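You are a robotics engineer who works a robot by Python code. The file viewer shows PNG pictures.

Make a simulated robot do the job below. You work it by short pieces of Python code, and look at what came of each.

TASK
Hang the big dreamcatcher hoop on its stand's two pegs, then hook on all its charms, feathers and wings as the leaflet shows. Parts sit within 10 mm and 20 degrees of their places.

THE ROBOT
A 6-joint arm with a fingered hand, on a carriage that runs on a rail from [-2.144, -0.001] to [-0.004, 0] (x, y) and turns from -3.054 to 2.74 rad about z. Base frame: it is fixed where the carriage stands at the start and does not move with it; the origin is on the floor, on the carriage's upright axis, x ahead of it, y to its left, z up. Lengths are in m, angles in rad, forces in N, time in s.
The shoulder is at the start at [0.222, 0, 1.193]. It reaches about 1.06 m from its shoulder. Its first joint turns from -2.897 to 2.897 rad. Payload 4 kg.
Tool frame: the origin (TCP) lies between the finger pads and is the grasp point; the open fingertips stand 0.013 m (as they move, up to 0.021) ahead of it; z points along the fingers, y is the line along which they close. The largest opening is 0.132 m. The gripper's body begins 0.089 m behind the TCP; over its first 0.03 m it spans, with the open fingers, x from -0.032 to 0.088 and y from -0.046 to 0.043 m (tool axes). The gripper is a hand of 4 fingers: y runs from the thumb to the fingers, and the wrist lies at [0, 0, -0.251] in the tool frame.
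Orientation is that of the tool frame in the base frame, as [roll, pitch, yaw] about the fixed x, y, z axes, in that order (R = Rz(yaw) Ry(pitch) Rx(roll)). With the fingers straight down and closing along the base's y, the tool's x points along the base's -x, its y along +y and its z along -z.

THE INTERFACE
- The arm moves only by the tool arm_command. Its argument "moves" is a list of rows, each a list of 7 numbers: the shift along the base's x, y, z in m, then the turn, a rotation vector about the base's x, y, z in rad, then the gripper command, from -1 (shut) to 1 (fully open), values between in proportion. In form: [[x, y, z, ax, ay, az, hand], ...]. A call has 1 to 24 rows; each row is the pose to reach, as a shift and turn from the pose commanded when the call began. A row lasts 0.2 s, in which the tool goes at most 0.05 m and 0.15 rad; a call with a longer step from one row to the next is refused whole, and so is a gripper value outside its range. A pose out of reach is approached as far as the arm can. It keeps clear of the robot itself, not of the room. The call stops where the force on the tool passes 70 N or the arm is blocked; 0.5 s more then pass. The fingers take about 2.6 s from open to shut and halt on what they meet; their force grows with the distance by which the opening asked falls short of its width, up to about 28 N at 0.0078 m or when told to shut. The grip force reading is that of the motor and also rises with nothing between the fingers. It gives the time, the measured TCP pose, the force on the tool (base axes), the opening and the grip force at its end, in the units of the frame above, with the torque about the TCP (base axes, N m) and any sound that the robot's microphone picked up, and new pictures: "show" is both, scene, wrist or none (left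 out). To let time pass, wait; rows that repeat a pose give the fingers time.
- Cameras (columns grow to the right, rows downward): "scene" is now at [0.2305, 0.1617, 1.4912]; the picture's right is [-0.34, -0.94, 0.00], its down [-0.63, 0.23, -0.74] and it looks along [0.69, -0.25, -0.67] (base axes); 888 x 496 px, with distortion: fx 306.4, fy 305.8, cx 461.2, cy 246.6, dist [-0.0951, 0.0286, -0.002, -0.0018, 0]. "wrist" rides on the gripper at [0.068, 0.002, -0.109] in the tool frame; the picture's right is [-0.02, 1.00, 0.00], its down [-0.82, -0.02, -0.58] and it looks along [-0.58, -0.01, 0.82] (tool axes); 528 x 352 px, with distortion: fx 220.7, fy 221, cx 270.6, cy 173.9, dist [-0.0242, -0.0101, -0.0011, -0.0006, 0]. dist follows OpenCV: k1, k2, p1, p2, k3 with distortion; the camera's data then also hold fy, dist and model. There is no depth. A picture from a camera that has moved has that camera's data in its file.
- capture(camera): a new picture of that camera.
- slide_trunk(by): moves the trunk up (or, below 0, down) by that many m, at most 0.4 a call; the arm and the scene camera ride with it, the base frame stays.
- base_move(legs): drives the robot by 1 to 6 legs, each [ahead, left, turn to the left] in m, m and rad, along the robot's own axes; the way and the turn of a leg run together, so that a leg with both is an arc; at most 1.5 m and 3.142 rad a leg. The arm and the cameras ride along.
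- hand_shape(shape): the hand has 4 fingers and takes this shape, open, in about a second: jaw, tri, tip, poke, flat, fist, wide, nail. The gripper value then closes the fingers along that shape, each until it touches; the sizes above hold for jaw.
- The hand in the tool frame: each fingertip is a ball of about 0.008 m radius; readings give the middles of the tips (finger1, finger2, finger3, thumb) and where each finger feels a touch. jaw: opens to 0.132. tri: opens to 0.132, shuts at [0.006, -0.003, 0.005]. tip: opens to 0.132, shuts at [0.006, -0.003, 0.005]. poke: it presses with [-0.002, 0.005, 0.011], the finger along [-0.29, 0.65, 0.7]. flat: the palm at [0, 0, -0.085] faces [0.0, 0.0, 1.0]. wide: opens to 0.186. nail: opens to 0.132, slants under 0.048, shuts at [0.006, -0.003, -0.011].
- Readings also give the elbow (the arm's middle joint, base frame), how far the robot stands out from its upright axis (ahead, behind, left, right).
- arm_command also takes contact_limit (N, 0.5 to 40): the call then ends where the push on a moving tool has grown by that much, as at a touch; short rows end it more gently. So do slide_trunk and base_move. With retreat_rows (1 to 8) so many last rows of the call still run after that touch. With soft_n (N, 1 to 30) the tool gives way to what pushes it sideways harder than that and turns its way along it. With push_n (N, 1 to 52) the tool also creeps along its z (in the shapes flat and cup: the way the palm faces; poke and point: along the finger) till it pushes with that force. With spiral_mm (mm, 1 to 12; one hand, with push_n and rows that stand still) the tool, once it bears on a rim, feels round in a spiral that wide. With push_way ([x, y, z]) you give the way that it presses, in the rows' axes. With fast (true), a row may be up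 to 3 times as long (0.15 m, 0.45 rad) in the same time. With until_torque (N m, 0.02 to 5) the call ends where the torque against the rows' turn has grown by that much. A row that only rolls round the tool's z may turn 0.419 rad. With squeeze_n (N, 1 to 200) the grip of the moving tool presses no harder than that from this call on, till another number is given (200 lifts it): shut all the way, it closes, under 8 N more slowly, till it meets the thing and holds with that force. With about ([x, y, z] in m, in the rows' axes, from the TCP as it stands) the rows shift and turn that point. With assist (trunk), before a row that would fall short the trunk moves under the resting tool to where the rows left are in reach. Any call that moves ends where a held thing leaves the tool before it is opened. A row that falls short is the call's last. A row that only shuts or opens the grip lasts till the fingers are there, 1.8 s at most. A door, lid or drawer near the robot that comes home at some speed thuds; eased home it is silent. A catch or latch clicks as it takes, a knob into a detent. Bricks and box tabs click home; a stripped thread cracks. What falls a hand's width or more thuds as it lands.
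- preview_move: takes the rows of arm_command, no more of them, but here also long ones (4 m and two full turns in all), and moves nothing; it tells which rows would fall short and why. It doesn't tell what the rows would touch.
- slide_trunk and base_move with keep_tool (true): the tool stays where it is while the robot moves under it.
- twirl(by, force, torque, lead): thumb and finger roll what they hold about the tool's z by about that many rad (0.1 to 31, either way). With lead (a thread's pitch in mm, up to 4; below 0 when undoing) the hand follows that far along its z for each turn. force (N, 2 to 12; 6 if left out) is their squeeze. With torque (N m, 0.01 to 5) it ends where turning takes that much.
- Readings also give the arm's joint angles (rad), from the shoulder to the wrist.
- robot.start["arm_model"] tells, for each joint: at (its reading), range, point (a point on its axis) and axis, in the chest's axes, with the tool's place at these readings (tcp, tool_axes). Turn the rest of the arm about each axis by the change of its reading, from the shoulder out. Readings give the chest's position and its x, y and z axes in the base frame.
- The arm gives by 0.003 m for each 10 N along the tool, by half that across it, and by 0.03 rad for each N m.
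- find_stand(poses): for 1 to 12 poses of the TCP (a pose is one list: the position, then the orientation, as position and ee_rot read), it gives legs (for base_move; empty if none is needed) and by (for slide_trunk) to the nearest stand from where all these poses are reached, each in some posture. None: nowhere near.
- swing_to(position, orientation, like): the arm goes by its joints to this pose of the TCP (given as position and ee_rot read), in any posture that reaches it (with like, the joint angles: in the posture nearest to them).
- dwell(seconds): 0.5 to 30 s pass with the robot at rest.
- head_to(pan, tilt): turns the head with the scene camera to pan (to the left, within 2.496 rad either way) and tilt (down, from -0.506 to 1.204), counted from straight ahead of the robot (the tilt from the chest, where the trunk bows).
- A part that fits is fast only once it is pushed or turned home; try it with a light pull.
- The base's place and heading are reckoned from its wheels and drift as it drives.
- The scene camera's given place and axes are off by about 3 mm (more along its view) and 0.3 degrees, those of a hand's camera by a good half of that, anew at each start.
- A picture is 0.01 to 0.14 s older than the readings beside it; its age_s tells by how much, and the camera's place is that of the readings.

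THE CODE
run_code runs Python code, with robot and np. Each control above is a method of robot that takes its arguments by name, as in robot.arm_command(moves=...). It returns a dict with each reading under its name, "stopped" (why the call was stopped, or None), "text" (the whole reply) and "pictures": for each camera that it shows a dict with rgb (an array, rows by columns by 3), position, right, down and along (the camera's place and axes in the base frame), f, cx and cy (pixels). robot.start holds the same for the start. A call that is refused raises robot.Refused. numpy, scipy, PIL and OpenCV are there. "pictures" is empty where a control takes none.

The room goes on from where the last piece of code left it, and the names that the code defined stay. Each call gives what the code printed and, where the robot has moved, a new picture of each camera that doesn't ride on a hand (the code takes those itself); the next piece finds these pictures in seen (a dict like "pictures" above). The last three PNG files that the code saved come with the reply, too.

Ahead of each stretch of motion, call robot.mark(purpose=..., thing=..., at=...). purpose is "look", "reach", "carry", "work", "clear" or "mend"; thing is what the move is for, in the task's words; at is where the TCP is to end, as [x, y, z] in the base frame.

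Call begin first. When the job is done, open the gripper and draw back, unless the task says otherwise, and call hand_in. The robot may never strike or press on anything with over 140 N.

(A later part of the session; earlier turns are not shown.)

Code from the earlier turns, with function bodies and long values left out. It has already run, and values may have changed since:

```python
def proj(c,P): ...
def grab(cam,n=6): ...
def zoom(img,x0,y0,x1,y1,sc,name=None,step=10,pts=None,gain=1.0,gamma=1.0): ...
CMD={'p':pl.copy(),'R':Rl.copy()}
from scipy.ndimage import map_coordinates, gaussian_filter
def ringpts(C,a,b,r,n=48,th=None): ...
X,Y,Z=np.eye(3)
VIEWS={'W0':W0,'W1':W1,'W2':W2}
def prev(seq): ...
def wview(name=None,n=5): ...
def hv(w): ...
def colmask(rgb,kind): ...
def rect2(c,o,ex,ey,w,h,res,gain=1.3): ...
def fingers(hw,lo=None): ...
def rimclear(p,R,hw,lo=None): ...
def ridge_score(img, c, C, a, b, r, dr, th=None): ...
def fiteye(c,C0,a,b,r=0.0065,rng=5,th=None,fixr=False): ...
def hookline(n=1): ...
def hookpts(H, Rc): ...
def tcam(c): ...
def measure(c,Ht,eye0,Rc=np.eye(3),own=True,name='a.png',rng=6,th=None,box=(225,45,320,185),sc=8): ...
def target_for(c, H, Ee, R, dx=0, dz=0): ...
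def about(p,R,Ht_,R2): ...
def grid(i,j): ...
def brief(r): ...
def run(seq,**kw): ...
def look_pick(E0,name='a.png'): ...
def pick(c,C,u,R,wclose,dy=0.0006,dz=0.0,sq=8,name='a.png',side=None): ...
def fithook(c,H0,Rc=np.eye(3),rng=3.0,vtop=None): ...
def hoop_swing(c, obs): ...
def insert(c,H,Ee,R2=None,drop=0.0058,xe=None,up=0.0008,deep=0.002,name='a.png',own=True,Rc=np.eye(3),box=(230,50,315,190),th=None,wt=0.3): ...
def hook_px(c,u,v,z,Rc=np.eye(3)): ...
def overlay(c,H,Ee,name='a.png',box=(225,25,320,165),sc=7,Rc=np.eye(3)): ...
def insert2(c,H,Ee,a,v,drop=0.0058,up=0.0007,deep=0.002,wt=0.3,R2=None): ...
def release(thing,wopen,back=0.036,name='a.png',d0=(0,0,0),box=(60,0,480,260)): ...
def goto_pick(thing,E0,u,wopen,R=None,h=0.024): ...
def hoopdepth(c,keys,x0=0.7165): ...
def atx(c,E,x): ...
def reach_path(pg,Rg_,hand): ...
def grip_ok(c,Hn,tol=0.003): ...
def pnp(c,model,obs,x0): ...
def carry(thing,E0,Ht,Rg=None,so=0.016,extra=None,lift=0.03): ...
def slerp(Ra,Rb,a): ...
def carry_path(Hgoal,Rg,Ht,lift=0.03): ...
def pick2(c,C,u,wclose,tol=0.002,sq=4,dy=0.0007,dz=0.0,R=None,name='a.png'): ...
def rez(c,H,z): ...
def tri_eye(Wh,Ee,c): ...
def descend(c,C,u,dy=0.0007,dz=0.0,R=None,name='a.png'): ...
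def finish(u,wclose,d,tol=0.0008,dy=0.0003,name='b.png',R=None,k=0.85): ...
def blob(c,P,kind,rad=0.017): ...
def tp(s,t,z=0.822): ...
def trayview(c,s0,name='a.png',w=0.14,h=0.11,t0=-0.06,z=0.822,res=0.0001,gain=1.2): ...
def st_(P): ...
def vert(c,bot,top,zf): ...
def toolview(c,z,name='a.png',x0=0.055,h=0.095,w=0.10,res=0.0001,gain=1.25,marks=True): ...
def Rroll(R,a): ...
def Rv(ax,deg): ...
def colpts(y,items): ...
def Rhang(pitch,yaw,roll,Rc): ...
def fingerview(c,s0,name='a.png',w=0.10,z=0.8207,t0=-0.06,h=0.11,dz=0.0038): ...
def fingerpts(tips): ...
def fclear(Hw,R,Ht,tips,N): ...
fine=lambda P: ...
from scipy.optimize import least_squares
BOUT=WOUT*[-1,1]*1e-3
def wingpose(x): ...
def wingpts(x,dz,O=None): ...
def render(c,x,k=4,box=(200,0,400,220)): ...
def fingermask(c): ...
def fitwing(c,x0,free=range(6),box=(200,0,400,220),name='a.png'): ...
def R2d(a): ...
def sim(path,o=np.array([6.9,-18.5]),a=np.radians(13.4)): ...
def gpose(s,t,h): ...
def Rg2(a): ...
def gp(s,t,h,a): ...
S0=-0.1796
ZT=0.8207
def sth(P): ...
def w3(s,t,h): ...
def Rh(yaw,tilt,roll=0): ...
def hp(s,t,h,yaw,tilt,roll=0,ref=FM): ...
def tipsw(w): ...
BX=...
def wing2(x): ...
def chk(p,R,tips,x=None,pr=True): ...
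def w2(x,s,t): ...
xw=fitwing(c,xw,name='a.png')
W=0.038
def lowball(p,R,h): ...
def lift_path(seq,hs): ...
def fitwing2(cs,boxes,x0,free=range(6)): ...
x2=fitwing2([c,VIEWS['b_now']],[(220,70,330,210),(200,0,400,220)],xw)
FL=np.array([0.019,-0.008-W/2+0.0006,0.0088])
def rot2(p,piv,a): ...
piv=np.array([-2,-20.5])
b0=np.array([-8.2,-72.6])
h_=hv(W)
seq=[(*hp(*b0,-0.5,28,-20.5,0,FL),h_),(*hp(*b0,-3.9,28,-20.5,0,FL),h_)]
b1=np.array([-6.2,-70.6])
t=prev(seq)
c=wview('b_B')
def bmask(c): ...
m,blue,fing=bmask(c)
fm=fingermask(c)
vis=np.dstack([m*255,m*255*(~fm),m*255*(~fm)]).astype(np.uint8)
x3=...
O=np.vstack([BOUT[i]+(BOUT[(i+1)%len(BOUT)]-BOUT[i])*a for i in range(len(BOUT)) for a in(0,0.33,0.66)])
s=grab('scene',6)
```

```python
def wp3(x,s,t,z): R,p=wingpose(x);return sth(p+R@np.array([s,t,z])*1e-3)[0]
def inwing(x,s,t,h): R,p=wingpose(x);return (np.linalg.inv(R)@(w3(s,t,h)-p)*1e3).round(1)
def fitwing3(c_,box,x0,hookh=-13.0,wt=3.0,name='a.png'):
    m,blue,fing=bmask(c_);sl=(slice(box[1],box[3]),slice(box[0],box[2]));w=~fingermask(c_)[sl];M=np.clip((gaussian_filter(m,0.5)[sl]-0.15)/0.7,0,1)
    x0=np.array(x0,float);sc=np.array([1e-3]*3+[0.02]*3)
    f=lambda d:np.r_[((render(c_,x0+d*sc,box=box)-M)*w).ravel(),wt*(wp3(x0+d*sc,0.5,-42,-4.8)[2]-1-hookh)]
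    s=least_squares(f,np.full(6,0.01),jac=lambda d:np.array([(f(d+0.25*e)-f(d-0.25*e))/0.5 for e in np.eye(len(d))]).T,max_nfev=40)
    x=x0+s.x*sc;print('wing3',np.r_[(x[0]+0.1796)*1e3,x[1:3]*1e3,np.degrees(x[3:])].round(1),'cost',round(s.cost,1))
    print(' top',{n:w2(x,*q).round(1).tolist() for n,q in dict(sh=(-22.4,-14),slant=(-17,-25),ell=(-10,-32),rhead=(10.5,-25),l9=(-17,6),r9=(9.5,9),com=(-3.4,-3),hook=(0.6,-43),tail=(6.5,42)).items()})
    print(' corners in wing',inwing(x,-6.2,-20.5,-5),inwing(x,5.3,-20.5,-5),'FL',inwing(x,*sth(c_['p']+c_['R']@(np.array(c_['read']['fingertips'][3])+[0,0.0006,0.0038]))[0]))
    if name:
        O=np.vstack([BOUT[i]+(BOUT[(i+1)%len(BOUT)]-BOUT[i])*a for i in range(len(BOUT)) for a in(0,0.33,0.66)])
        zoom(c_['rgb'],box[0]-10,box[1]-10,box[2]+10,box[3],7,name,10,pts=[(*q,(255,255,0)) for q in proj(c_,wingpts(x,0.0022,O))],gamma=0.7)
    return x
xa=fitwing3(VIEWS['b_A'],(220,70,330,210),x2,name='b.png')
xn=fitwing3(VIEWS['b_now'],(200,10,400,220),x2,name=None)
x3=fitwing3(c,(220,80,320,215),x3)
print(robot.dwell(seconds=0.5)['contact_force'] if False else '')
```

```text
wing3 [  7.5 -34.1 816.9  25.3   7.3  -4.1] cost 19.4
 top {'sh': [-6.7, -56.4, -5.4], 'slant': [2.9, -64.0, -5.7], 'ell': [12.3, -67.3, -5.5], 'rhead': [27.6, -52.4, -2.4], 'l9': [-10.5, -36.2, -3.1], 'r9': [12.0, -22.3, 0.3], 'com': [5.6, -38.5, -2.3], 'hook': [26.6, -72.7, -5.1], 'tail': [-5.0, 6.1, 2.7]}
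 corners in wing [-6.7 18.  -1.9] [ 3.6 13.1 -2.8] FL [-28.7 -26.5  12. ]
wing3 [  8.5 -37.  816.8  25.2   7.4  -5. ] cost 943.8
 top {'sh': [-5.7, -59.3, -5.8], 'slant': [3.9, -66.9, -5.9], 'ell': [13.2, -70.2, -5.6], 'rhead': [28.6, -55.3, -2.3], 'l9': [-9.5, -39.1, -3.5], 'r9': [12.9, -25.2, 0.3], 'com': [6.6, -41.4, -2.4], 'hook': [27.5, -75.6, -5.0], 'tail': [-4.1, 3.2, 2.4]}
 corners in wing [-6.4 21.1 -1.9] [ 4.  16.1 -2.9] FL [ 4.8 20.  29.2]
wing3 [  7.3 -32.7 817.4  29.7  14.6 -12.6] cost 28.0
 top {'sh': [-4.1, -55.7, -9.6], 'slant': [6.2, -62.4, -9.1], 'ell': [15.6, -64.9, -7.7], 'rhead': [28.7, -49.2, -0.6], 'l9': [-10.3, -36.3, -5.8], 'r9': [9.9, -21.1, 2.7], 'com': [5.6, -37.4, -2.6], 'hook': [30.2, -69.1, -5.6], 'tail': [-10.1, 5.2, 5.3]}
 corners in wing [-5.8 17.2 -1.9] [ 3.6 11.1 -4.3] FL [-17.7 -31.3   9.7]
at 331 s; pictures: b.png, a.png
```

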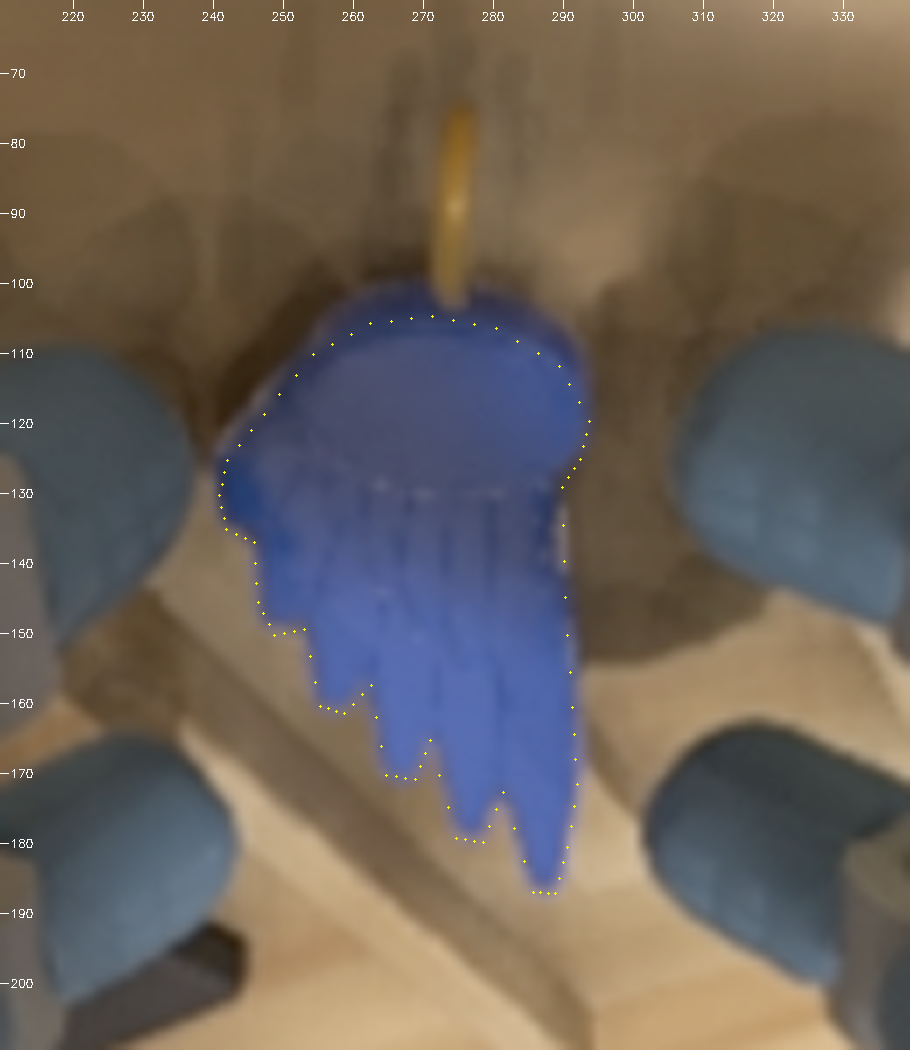

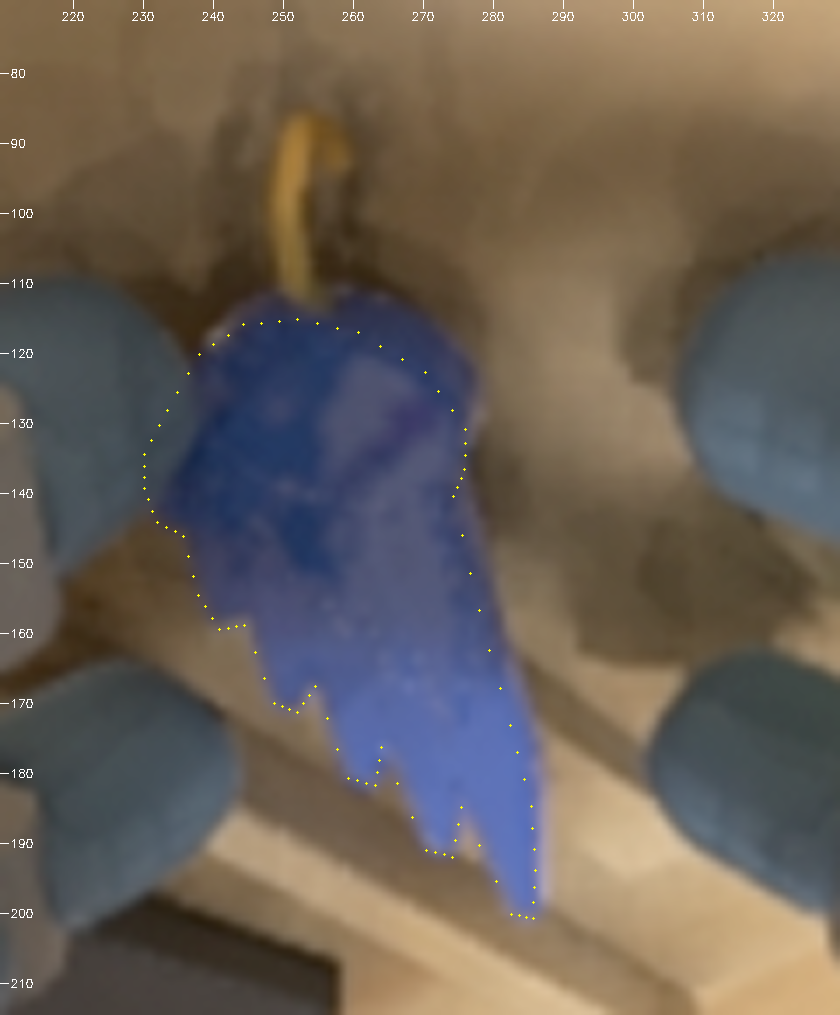

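```python
print((hookline()*1e3).round(1).tolist()[::3])
im=trayview(VIEWS['b_now'],S0+0.05,'a.png',w=0.2,z=ZT-0.005,gain=1.2,t0=-0.12,h=0.16,res=0.0002)
```

```text
[[33.0, -1.0], [41.8, -5.3], [44.4, -4.6], [46.4, -2.6], [47.1, 0.0], [46.4, 2.6], [44.4, 4.6]]
at 331 s; pictures: a.png
```

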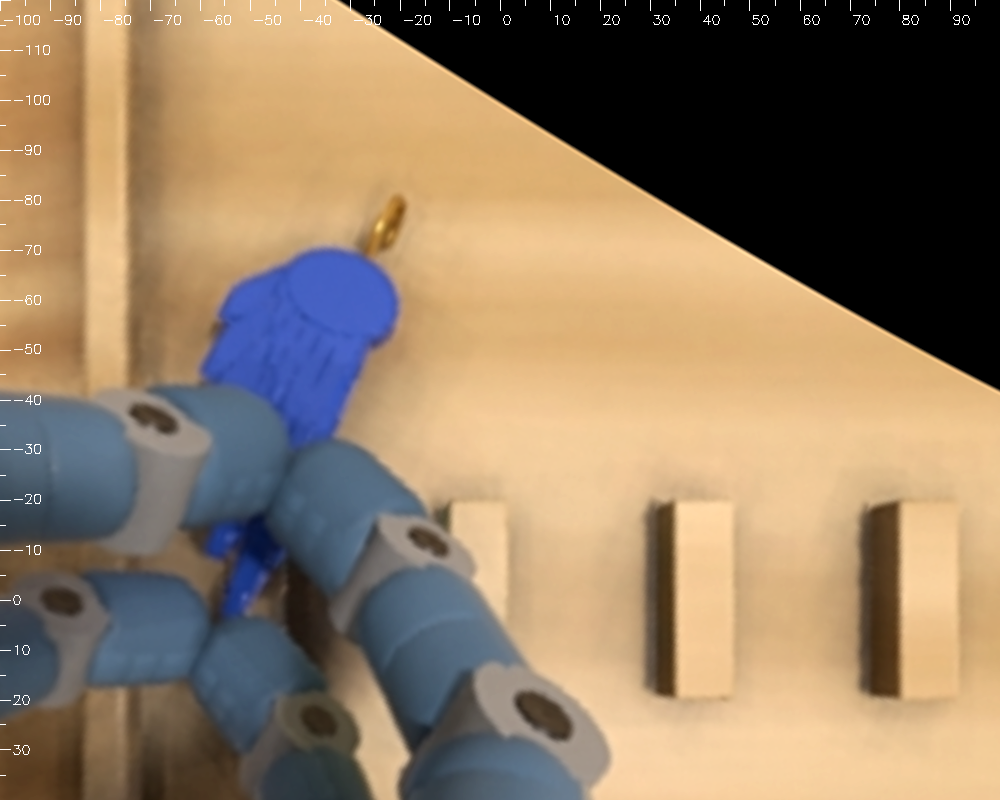

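```python
BX['blk2']=([39,-20,-20],[51,19,-5]);BX['blk3']=([84,-20,-20],[96,19,-5])
def hookw(x):
    L=hookline()*1e3;return np.array([wp3(x,0.6,-46-(u-45),-z) for u,z in L])
HK=hookw(x3);print(HK[::3].round(1))
zoom(c['rgb'],225,70,295,130,12,'c.png',10,pts=[(*q,(255,0,0)) for q in proj(c,np.array([w3(*q) for q in HK]))],gamma=0.7)
bs=wp3(x3,-12,-44.5,0)[:2];print('beside hook',bs)
R0=CMD['R'].copy();h_=hv(W)
seq=[(*hp(5.8,-72.3,-2.2,41,-18,0,FL),h_),(*hp(11,-75.5,-3.4,41.5,-19.5,0,FL),h_),(*hp(bs[0],bs[1],-4.6,42,-20.5,0,FL),h_)]
for p,R,h in seq:
    o=chk(p,R,tipsw(W),x3,False);b=sth(p+R@FL)[0];print(b.round(1),'hook gap',(np.linalg.norm(HK-b,axis=1).min()-9).round(1),{k:v.tolist() for k,v in o.items() if k in('rail','floor','blk2','wing')})
t=prev(seq);assert t.startswith('every'),t
r=run(seq,contact_limit=3)
c=wview('b_C');print('pose-cmd',(1e3*(c['p_cam']-c['p_cmd'])).round(1),(1e3*(c['p_read']-c['p_cmd'])).round(1))
fingerview(c,S0,None,0.12,t0=-0.10,h=0.13,z=0.8207)
zoom(c['rgb'],180,70,340,250,7,'b.png',10,gamma=0.7)
x4=fitwing3(c,(200,100,320,235),x3)
```

```text
[[ 25.6 -61.2  -5.8]
 [ 29.4 -69.7  -2.6]
 [ 31.  -71.8  -3.6]
 [ 32.4 -72.9  -5.6]
 [ 33.3 -72.8  -8.2]
 [ 33.5 -71.6 -10.6]
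 [ 32.9 -69.4 -12.3]]
beside hook [ 21.068  -75.8341]
[  5.8 -72.3  -2.2] hook gap 13.3 {'rail': [61.9, 40.7, 4.7, 18.3], 'floor': [3.6, 14.7, 14.7, 3.3], 'blk2': [8.2, 13.1, 55.5, 54.0], 'wing': [12.4, 10.3, 10.4, 3.5]}
[ 11.  -75.5  -3.4] hook gap 9.7 {'rail': [66.8, 45.4, 7.8, 22.7], 'floor': [2.4, 14.5, 14.5, 2.1], 'blk2': [10.8, 9.6, 52.6, 54.2], 'wing': [15.1, 12.9, 9.7, 3.8]}
[ 21.1 -75.8  -4.6] hook gap 1.5 {'rail': [76.6, 54.8, 16.0, 31.6], 'floor': [1.3, 13.9, 13.9, 0.9], 'blk2': [13.3, 5.4, 44.7, 50.6], 'wing': [24.2, 20.8, 9.0, 3.1]}
t 332.6 stop None p [0.7012, -0.2781, 0.8314] err [-0.6 -0.5  0.4] F [0.5, 0.4, 0.0] w 0.0381 gf 0.1 touch [[0.0234, 0.0265, 0.0146], None, None, None] ch [0.0705, 0.0004, 1.1929] []
pose-cmd [ 0.2 -0.   0.9] [-0.6 -0.5  0.4]
  tip s,t,h 60.7 -39.1 -3.6
  tip s,t,h 37.8 -13.8 8.7
  tip s,t,h -1.6 -49.7 8.9
  tip s,t,h 21.5 -75.5 -3.3
wing3 [  7.3 -32.7 817.4  29.7  14.6 -12.5] cost 38.6
 top {'sh': [-4.1, -55.7, -9.6], 'slant': [6.2, -62.4, -9.1], 'ell': [15.6, -64.9, -7.7], 'rhead': [28.7, -49.2, -0.6], 'l9': [-10.3, -36.3, -5.8], 'r9': [9.9, -21.1, 2.7], 'com': [5.7, -37.4, -2.6], 'hook': [30.2, -69.1, -5.6], 'tail': [-10.1, 5.2, 5.3]}
 corners in wing [-5.8 17.2 -1.9] [ 3.6 11.1 -4.3] FL [ -8.8 -43.6   7.8]
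at 333 s; pictures: scene, c.png, b.png, a.png
```

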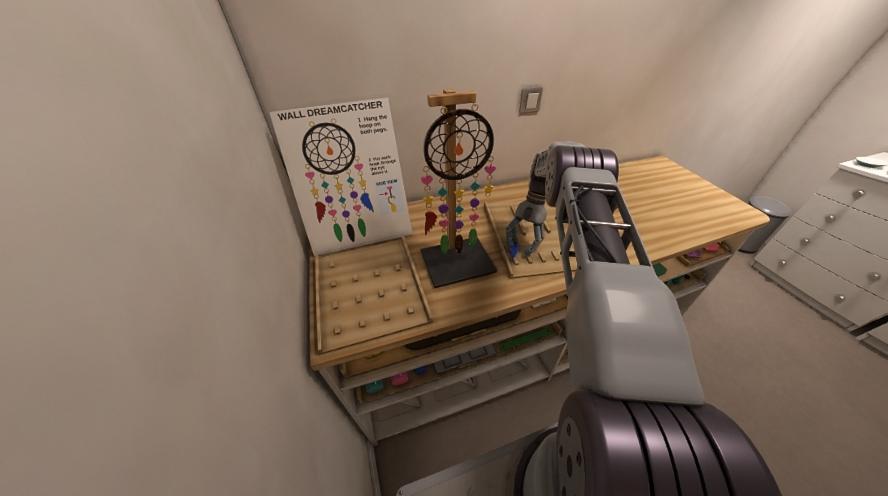

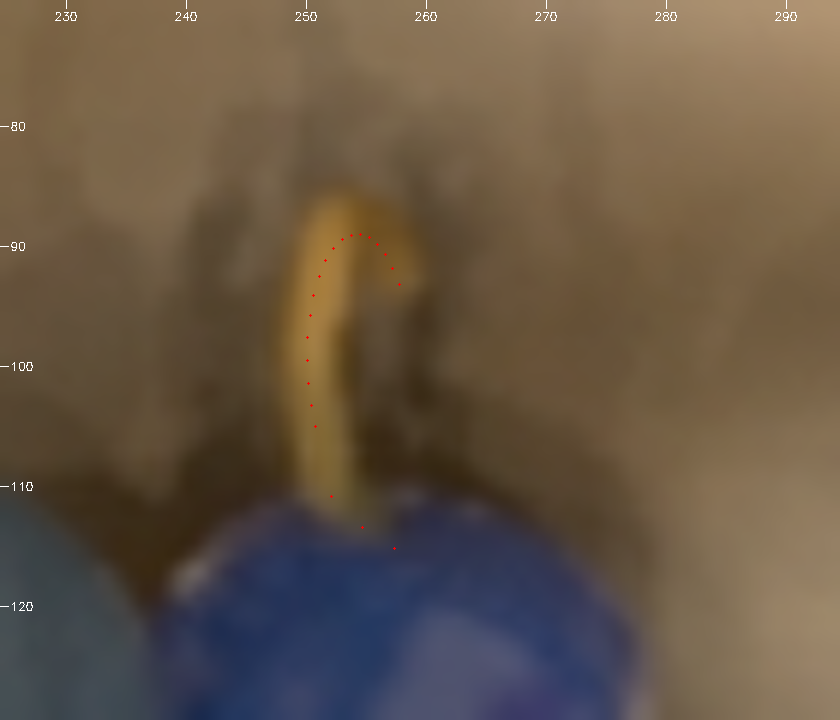

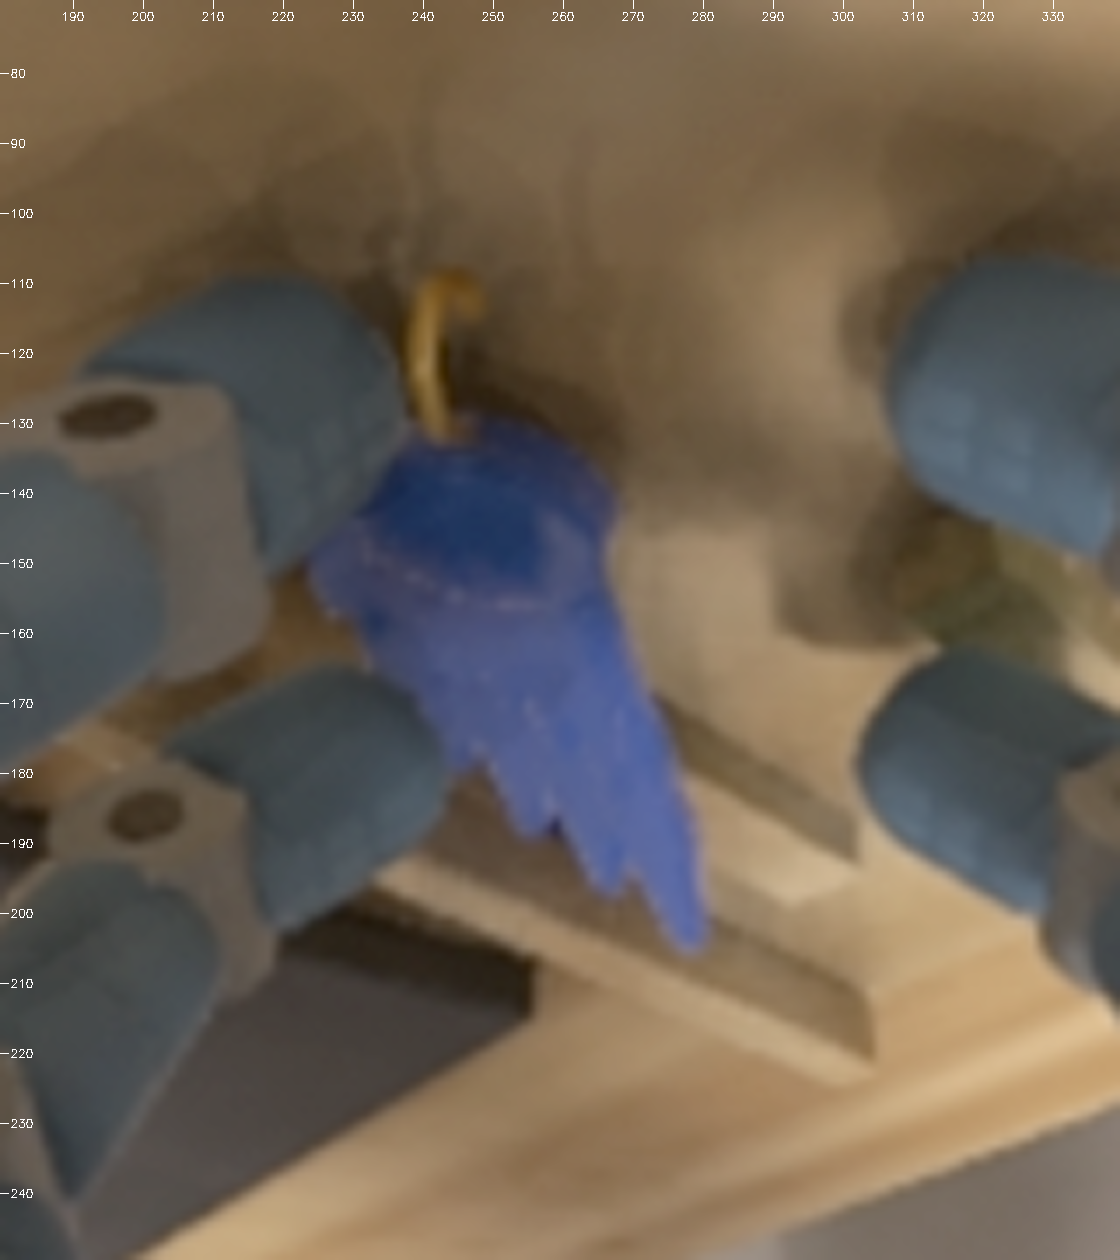

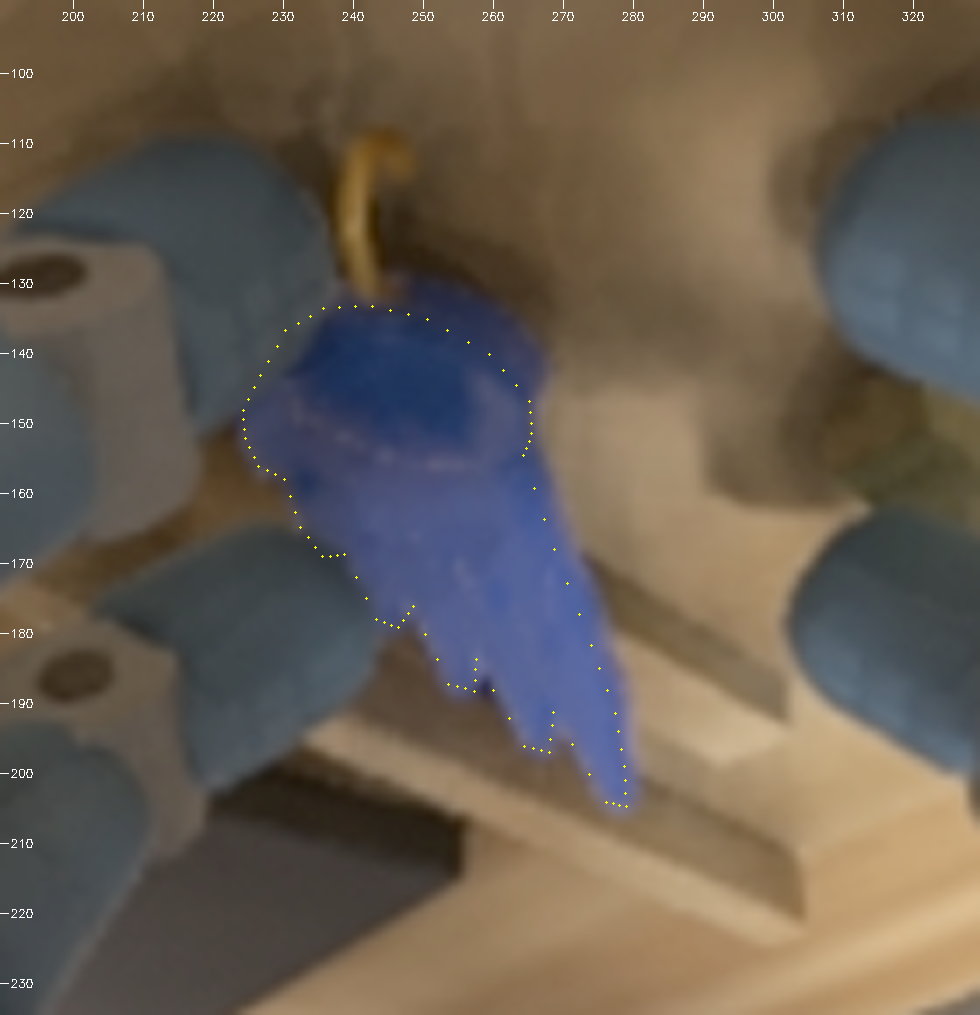

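```python
seen_=set()
def reads():
    for n,v in list(globals().items()):
        if n.startswith('_'): continue
        items=[(n,v)]
        if isinstance(v,dict) and 'read' not in v and 'fingertips' not in v: items=[(n+'.'+str(k),u) for k,u in v.items()]
        elif isinstance(v,(list,tuple)) and len(v)<300: items=[(n+'.%d'%i,u) for i,u in enumerate(v)]
        for k,u in items:
            if isinstance(u,dict):
                rr=u.get('read',u)
                if isinstance(rr,dict) and rr.get('touch') and 'fingertips' in rr and rr.get('t') not in seen_:
                    seen_.add(rr.get('t'));yield k,rr
for k,rr in reads():
    out=[]
    for i,(f,t_) in enumerate(zip(rr['fingertips'],rr['touch'])):
        if t_ is not None:
            d=(np.array(t_).reshape(-1,3)[0]-f)*1e3;out.append((i,d.round(1).tolist(),round(np.linalg.norm(d),1)))
    print(k,rr.get('t'),rr.get('shape'),out)
T=tcam(c);pts=[]
for f in c['read']['fingertips']:
    for P,rad,col in((np.array(f)+[0,0.0006,0.0038],0.008,(255,0,0)),(np.array(f),0.008,(255,255,0))):
        d=P-T['position'];d/=np.linalg.norm(d);a=np.cross(d,Y);a/=np.linalg.norm(a);b=np.cross(d,a)
        pts+=[(*q,col) for q in proj(T,ringpts(P,a,b,rad,40))]
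zoom(c['rgb'],190,90,360,215,8,'a.png',10,pts=pts,gamma=0.7)
```

```text
c 332.6 tip [(0, [5.4, -0.3, 9.8], np.float64(11.2))]
VIEWS.W6 17.7 wide [(0, [-1.0, -5.0, -5.1], np.float64(7.2)), (1, [1.0, -6.2, -3.9], np.float64(7.4)), (2, [0.9, 6.6, -3.7], np.float64(7.6)), (3, [-0.1, 5.6, -5.2], np.float64(7.6))]
VIEWS.W7 19.0 wide [(0, [-0.6, -5.4, -5.1], np.float64(7.5)), (1, [-0.3, -5.4, -3.0], np.float64(6.2)), (2, [1.9, 6.4, -3.5], np.float64(7.5)), (3, [-0.8, 5.4, -5.9], np.float64(8.0))]
VIEWS.W8 20.2 wide [(0, [0.5, -6.2, -5.1], np.float64(8.0)), (1, [0.5, -5.1, -3.2], np.float64(6.0)), (2, [1.4, 5.5, -4.3], np.float64(7.1)), (3, [-0.3, 6.2, -5.7], np.float64(8.4))]
VIEWS.W9 21.8 wide [(0, [0.0, -4.8, -5.0], np.float64(6.9)), (1, [-0.2, -6.5, -2.9], np.float64(7.1)), (2, [0.8, 4.8, -4.3], np.float64(6.5)), (3, [-2.5, 4.6, -4.6], np.float64(7.0))]
VIEWS.W10 23.2 wide [(0, [-0.7, -5.5, -5.8], np.float64(8.0)), (1, [0.6, -6.1, -3.7], np.float64(7.2)), (2, [1.6, 6.2, -4.4], np.float64(7.8)), (3, [-2.7, 5.5, -4.3], np.float64(7.5))]
VIEWS.W16 32.3 tip [(0, [1.3, 12.7, -0.6], np.float64(12.8)), (1, [-0.4, 12.0, -2.8], np.float64(12.3))]
VIEWS.W17 33.4 tip [(0, [-0.1, -6.4, -0.2], np.float64(6.4)), (3, [-1.0, 5.5, 0.0], np.float64(5.6))]
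VIEWS.W18 37.3 tip [(0, [-0.1, -6.9, 0.9], np.float64(7.0)), (3, [-0.2, 6.6, -0.9], np.float64(6.7))]
VIEWS.W19 38.6 tip [(0, [-1.4, -6.6, 0.0], np.float64(6.7)), (3, [-0.6, 6.1, 0.3], np.float64(6.1))]
VIEWS.W20 40.1 tip [(0, [-1.3, -6.5, 0.5], np.float64(6.6)), (3, [-0.7, 6.0, 0.6], np.float64(6.1))]
Wh 309.9 tip [(0, [-0.7, -5.6, -0.1], np.float64(5.6)), (1, [-0.3, -5.8, -0.3], np.float64(5.8)), (2, [0.9, 6.1, -0.3], np.float64(6.2)), (3, [-1.7, 4.5, 1.4], np.float64(5.0))]
Wi 312.0 tip [(0, [0.3, -6.0, 0.2], np.float64(6.0)), (1, [-0.6, -5.2, -0.6], np.float64(5.3)), (2, [1.2, 6.8, -0.1], np.float64(6.9)), (3, [-1.9, 4.4, 2.1], np.float64(5.2))]
at 333 s; pictures: a.png
```

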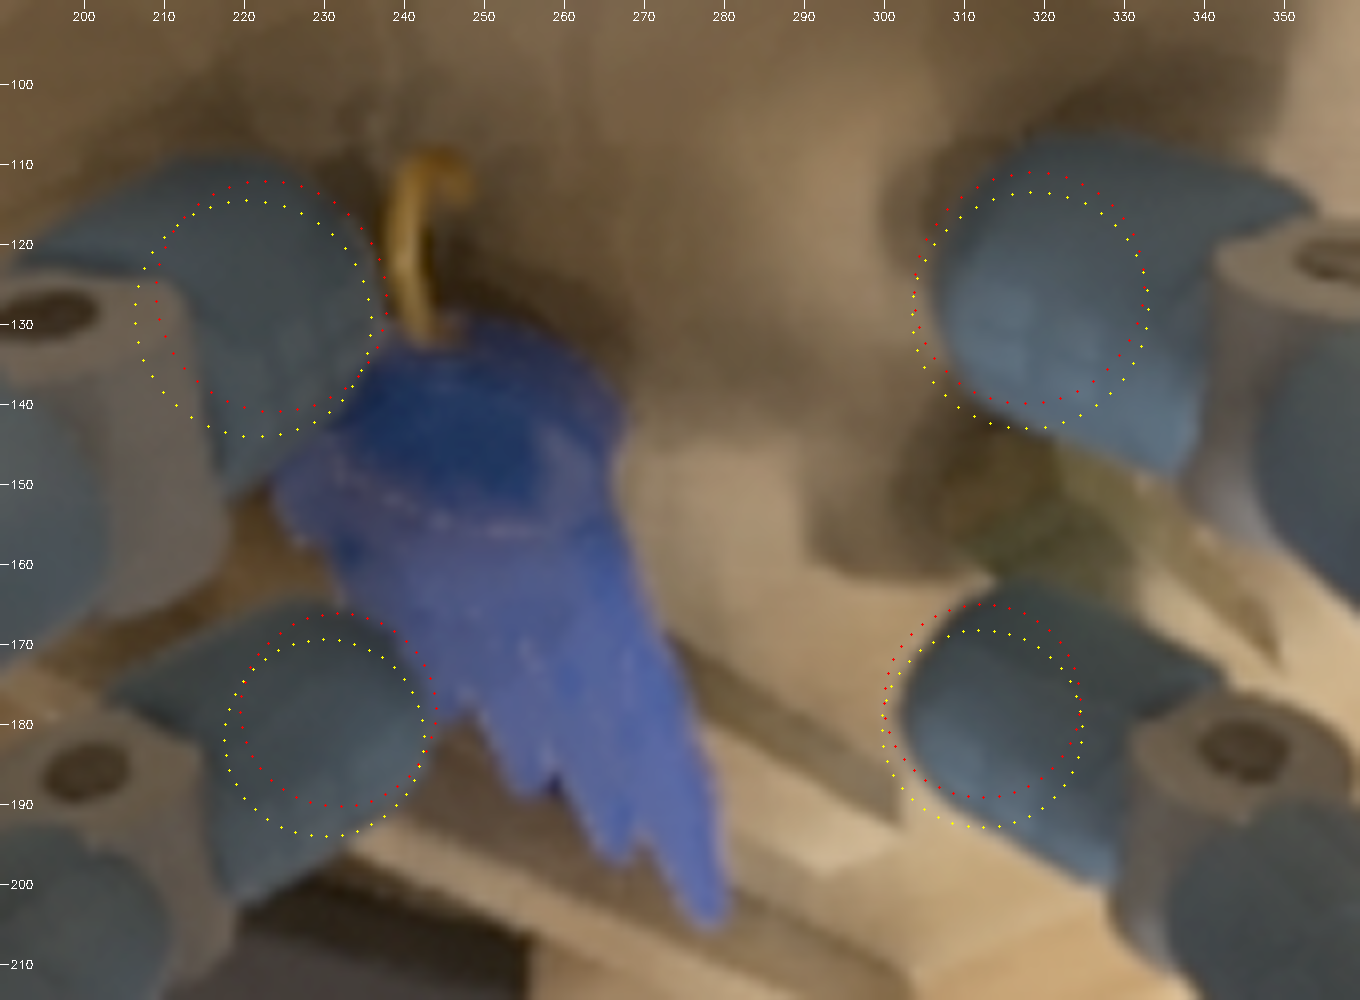

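```python
piv=np.array([-6.2,-20.5]);b1=sth(CMD['p']+CMD['R']@FL)[0][:2]
seq=[]
for a in (2,5.5,9.5,13.5,17.5,20.5,22):
    seq.append((*hp(*rot2(b1,piv,a),-4.4,42+a*0.5,-20.5+a*0.08,-2,FL),h_))
for p,R,h in seq:
    o=chk(p,R,tipsw(W),None,False);b=sth(p+R@FL)[0];print(b.round(1),{k:v.tolist() for k,v in o.items() if k in('floor','blk2','blk3')})
t=prev(seq);assert t.startswith('every'),t
r=run(seq,contact_limit=3)
c=wview('b_D');print('pose-cmd',(1e3*(c['p_cam']-c['p_cmd'])).round(1),(1e3*(c['p_read']-c['p_cmd'])).round(1))
fingerview(c,S0,None,0.12,t0=-0.10,h=0.13,z=0.8207)
zoom(c['rgb'],180,70,340,250,7,'b.png',10,gamma=0.7)
x0=x4.copy();o_=rot2([7.3,-32.7],piv,21);x0[0]=S0+o_[0]*1e-3;x0[1]=o_[1]*1e-3;x0[3]=np.radians(50);x0[4]=np.radians(16);x0[5]=np.radians(-5)
x5=fitwing3(c,(200,100,320,235),x0)
```

```text
[ 23.  -74.8  -4.4] {'floor': [3.2, 15.7, 14.0, 1.1], 'blk2': [13.3, 7.2, 43.2, 49.1], 'blk3': [14.9, 35.4, 82.7, 74.0]}
[ 26.2 -73.   -4.4] {'floor': [3.2, 15.6, 13.8, 1.1], 'blk2': [12.1, 7.1, 40.6, 46.5], 'blk3': [12.0, 34.4, 80.0, 70.4]}
[ 29.8 -70.6  -4.4] {'floor': [3.2, 15.4, 13.6, 1.1], 'blk2': [11.3, 6.9, 37.6, 43.4], 'blk3': [8.8, 33.5, 76.9, 66.1]}
[ 33.2 -67.9  -4.4] {'floor': [3.2, 15.2, 13.4, 1.1], 'blk2': [11.2, 6.7, 34.6, 40.3], 'blk3': [6.2, 32.7, 74.0, 61.8]}
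[ 36.4 -65.1  -4.4] {'floor': [3.2, 15.0, 13.2, 1.1], 'blk2': [11.8, 6.5, 31.6, 37.1], 'blk3': [4.3, 32.0, 71.1, 57.5]}
[ 38.7 -62.8  -4.4] {'floor': [3.2, 14.8, 13.1, 1.1], 'blk2': [12.7, 6.3, 29.4, 34.8], 'blk3': [3.4, 31.7, 69.1, 54.3]}
[ 39.8 -61.6  -4.4] {'floor': [3.2, 14.8, 13.0, 1.1], 'blk2': [13.2, 6.3, 28.3, 33.6], 'blk3': [3.0, 31.5, 68.1, 52.7]}
t 334.4 stop None p [0.6834, -0.2877, 0.8319] err [-0.8 -0.6  0.3] F [0.6, 0.6, -0.2] w 0.0381 gf 0.1 touch None ch [0.0705, 0.0005, 1.1928] []
pose-cmd [0.  0.  0.6] [-0.8 -0.6  0.3]
  tip s,t,h 72.3 -18.2 -1.8
  tip s,t,h 44.7 2.4 9.5
  tip s,t,h 12.4 -40.0 7.8
  tip s,t,h 40.3 -61.0 -3.5
wing3 [ 10.8 -27.1 817.4  50.   16.   -5. ] cost 89.5
 top {'sh': [7.6, -52.8, -8.7], 'slant': [19.5, -55.6, -8.5], 'ell': [29.3, -54.8, -7.4], 'rhead': [36.6, -35.4, -1.1], 'l9': [-4.6, -36.5, -5.1], 'r9': [9.5, -15.1, 2.3], 'com': [10.8, -32.0, -2.4], 'hook': [44.5, -53.8, -5.7], 'tail': [-18.1, 3.0, 5.2]}
 corners in wing [-6.2 17.1 -2. ] [ 1.   8.2 -3. ] FL [ -6.8 -43.9   6.7]
at 334 s; pictures: scene, b.png, a.png
```

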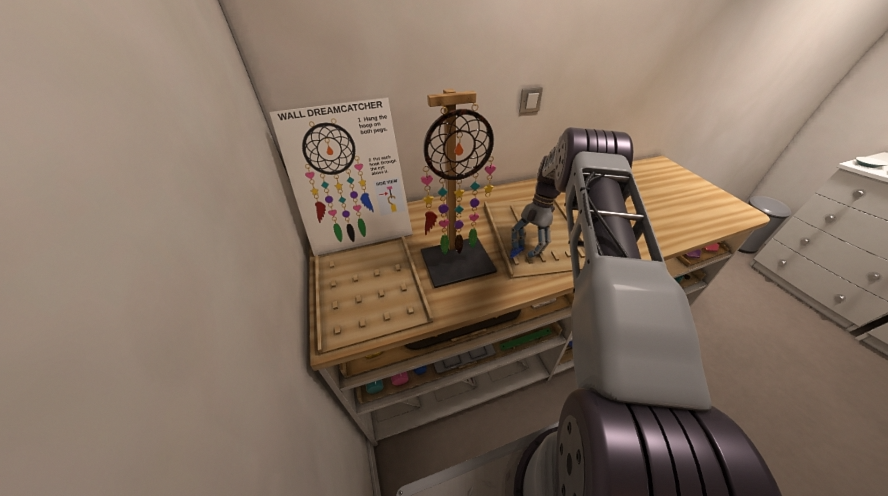

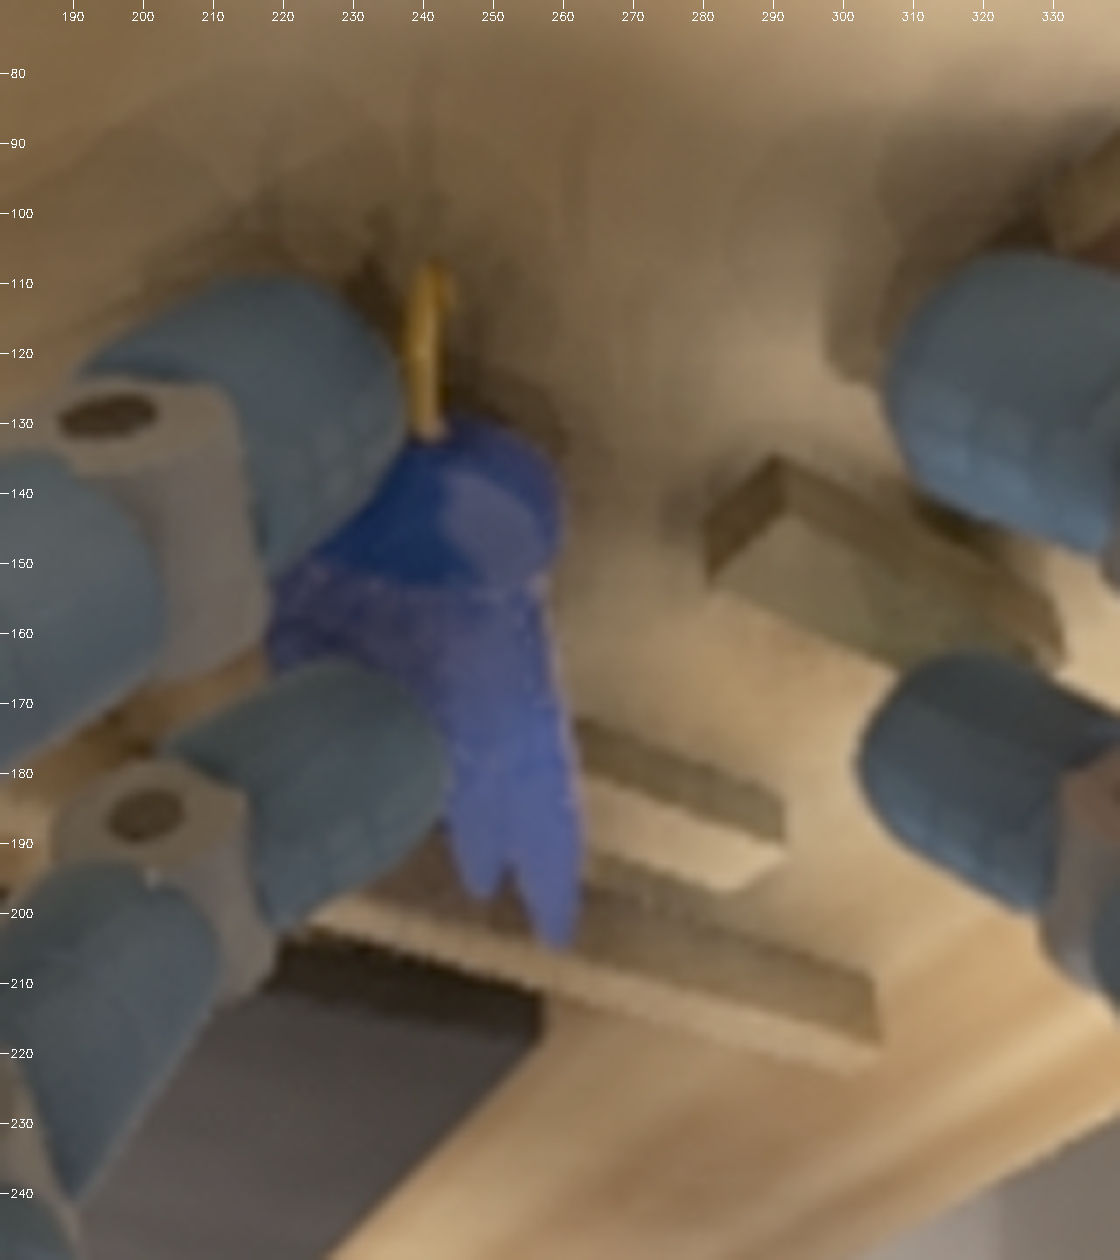

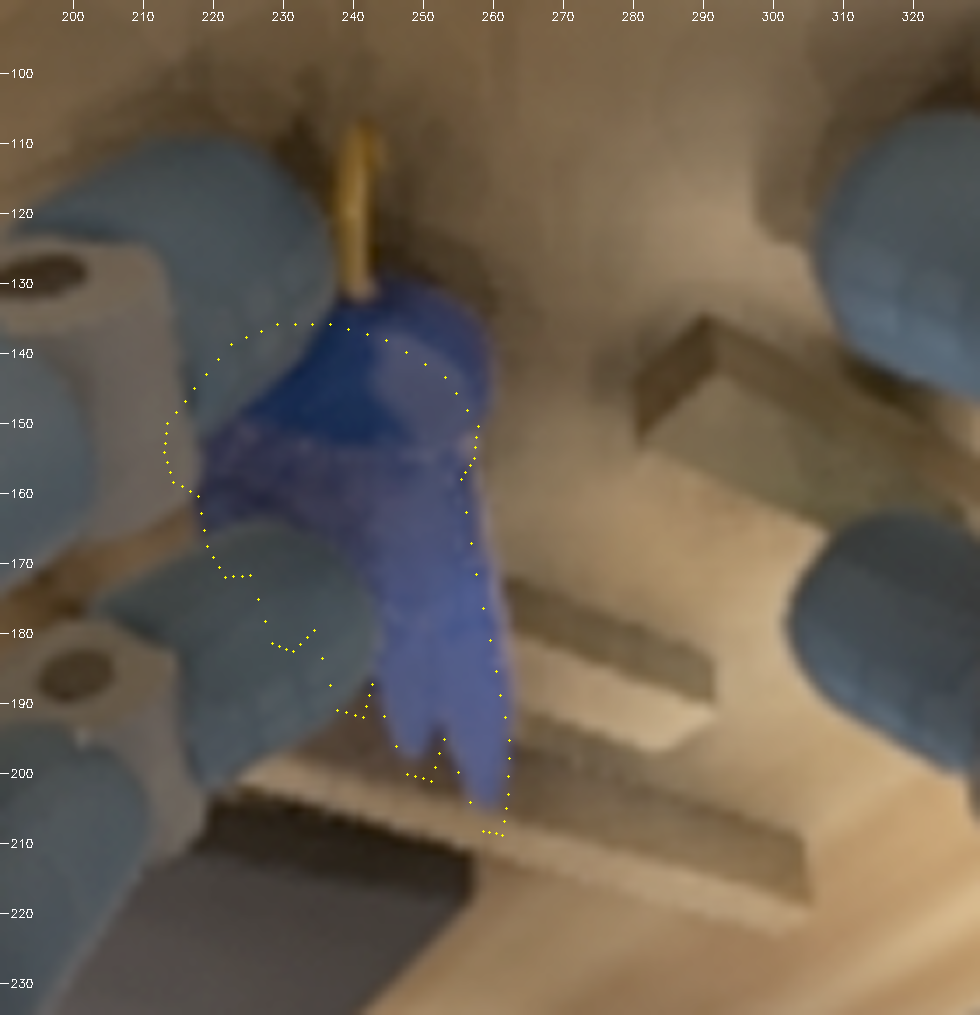

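```python
def fitwing4(c_,box,x0,hookh=-13.0,wt=3.0,name='a.png',hook=None,starts=3):
    m,blue,fing=bmask(c_);sl=(slice(box[1],box[3]),slice(box[0],box[2]));w=~fingermask(c_)[sl];M=np.clip((gaussian_filter(m,0.5)[sl]-0.15)/0.7,0,1)
    x0=np.array(x0,float);sc=np.array([1e-3]*3+[0.02]*3)
    def f(d):
        x=x0+d*sc;r_=[((render(c_,x,box=box)-M)*w).ravel(),[wt*(wp3(x,0.5,-42,-4.8)[2]-1-hookh)]]
        if hook is not None:
            for (s_,t_,z_),(u,v),(wu,wv) in hook:
                q=proj(c_,w3(*wp3(x,s_,t_,z_)))[0];r_.append([wu*(q[0]-u),wv*(q[1]-v)])
        return np.concatenate(r_)
    best=None;rng=np.random.default_rng(0)
    for k in range(starts):
        d=np.zeros(6) if k==0 else rng.normal(size=6)*[1.5,1.5,0.5,2,3,3]
        lam=1.0;r0=f(d)
        for it in range(25):
            J=np.array([(f(d+0.25*e)-f(d-0.25*e))/0.5 for e in np.eye(6)]).T
            for tr in range(5):
                st=-np.linalg.solve(J.T@J+lam*np.eye(6),J.T@r0);r1=f(d+st)
                if r1@r1<r0@r0: d=d+st;r0=r1;lam*=0.5;break
                lam*=5
            else: break
            if np.abs(st).max()<0.01: break
        x=x0+d*sc;print('  ',np.r_[(x[0]+0.1796)*1e3,x[1:3]*1e3,np.degrees(x[3:])].round(1),round(r0@r0/2,1))
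        if best is None or r0@r0<best[0]: best=(r0@r0,x)
    x=best[1];R_,p_=wingpose(x)
    print(' own pitch (tail up), roll (right up)',np.degrees(np.arcsin(R_[2,1])).round(1),np.degrees(np.arcsin(R_[2,0])).round(1))
    print(' top',{n:w2(x,*q).round(1).tolist() for n,q in dict(sh=(-22.4,-14),slant=(-17,-25),ell=(-10,-32),rhead=(10.5,-25),l9=(-17,6),r9=(9.5,9),com=(-3.4,-3),hook=(0.6,-43),tail=(6.5,42)).items()})
    print(' corners in wing',inwing(x,-6.2,-20.5,-5),inwing(x,5.3,-20.5,-5),'tips',[inwing(x,*sth(c_['p']+c_['R']@(np.array(f_)+[0,0.0006,0.0038]))[0]).tolist() for f_ in c_['read']['fingertips']])
    if name:
        O=np.vstack([BOUT[i]+(BOUT[(i+1)%len(BOUT)]-BOUT[i])*a for i in range(len(BOUT)) for a in(0,0.33,0.66)])
        zoom(c_['rgb'],box[0]-10,box[1]-10,box[2]+10,box[3],7,name,10,pts=[(*q,(255,255,0)) for q in proj(c_,wingpts(x,0.0022,O))]+[(*q,(255,0,0)) for q in proj(c_,np.array([w3(*q) for q in hookw(x)]))],gamma=0.7)
    return x
x5=fitwing4(c,(200,100,320,235),x0,hook=[((0.6,-42.8,5.3),(240,121),(1.5,0)),((0.6,-45.4,-4.6),(242.6,112),(1.5,0))])
x4b=fitwing4(VIEWS['b_C'],(200,100,320,235),x4,name='b.png',hook=[((0.6,-42.8,5.3),(240.3,121),(1.5,0)),((0.6,-45.4,-4.6),(246.5,113),(1.5,0))],starts=2)
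```

```text
[ 13.7 -29.3 816.9  52.3  14.2  -4.3] 44.5
   [ 13.4 -29.2 816.8  52.4  13.6  -4. ] 44.5
   [ 13.5 -29.2 816.6  52.1  14.6  -5. ] 43.8
 own pitch (tail up), roll (right up) 4.9 14.5
 top {'sh': [11.2, -55.2, -8.8], 'slant': [23.2, -57.6, -8.3], 'ell': [32.9, -56.4, -7.2], 'rhead': [39.5, -36.6, -1.4], 'l9': [-1.6, -39.2, -5.7], 'r9': [11.7, -17.1, 1.2], 'com': [13.7, -34.1, -3.1], 'hook': [48.0, -54.8, -5.5], 'tail': [-16.5, 0.2, 3.2]}
 corners in wing [-5.3 20.8 -1.4] [ 1.6 11.6 -2.4] tips [[43.9, -40.4, -5.5], [46.1, -5.0, 2.5], [-5.9, -4.6, 14.2], [-8.3, -40.3, 6.3]]
   [  7.4 -33.  818.   29.6  15.2 -12. ] 34.1
   [  7.4 -33.  818.   29.9  14.9 -11.4] 34.5
 own pitch (tail up), roll (right up) 6.9 17.9
 top {'sh': [-4.0, -56.0, -9.2], 'slant': [6.3, -62.6, -8.8], 'ell': [15.8, -65.2, -7.5], 'rhead': [28.9, -49.5, -0.4], 'l9': [-10.2, -36.6, -5.1], 'r9': [10.0, -21.5, 3.4], 'com': [5.8, -37.7, -2.0], 'hook': [30.3, -69.3, -5.6], 'tail': [-10.0, 4.8, 6.5]}
 corners in wing [-6.  17.4 -2.7] [ 3.5 11.3 -5. ] tips [[40.7, -33.5, -9.9], [37.6, 1.4, -0.4], [-11.9, -7.9, 17.2], [-8.9, -43.2, 7.8]]
at 334 s; pictures: a.png, b.png
```

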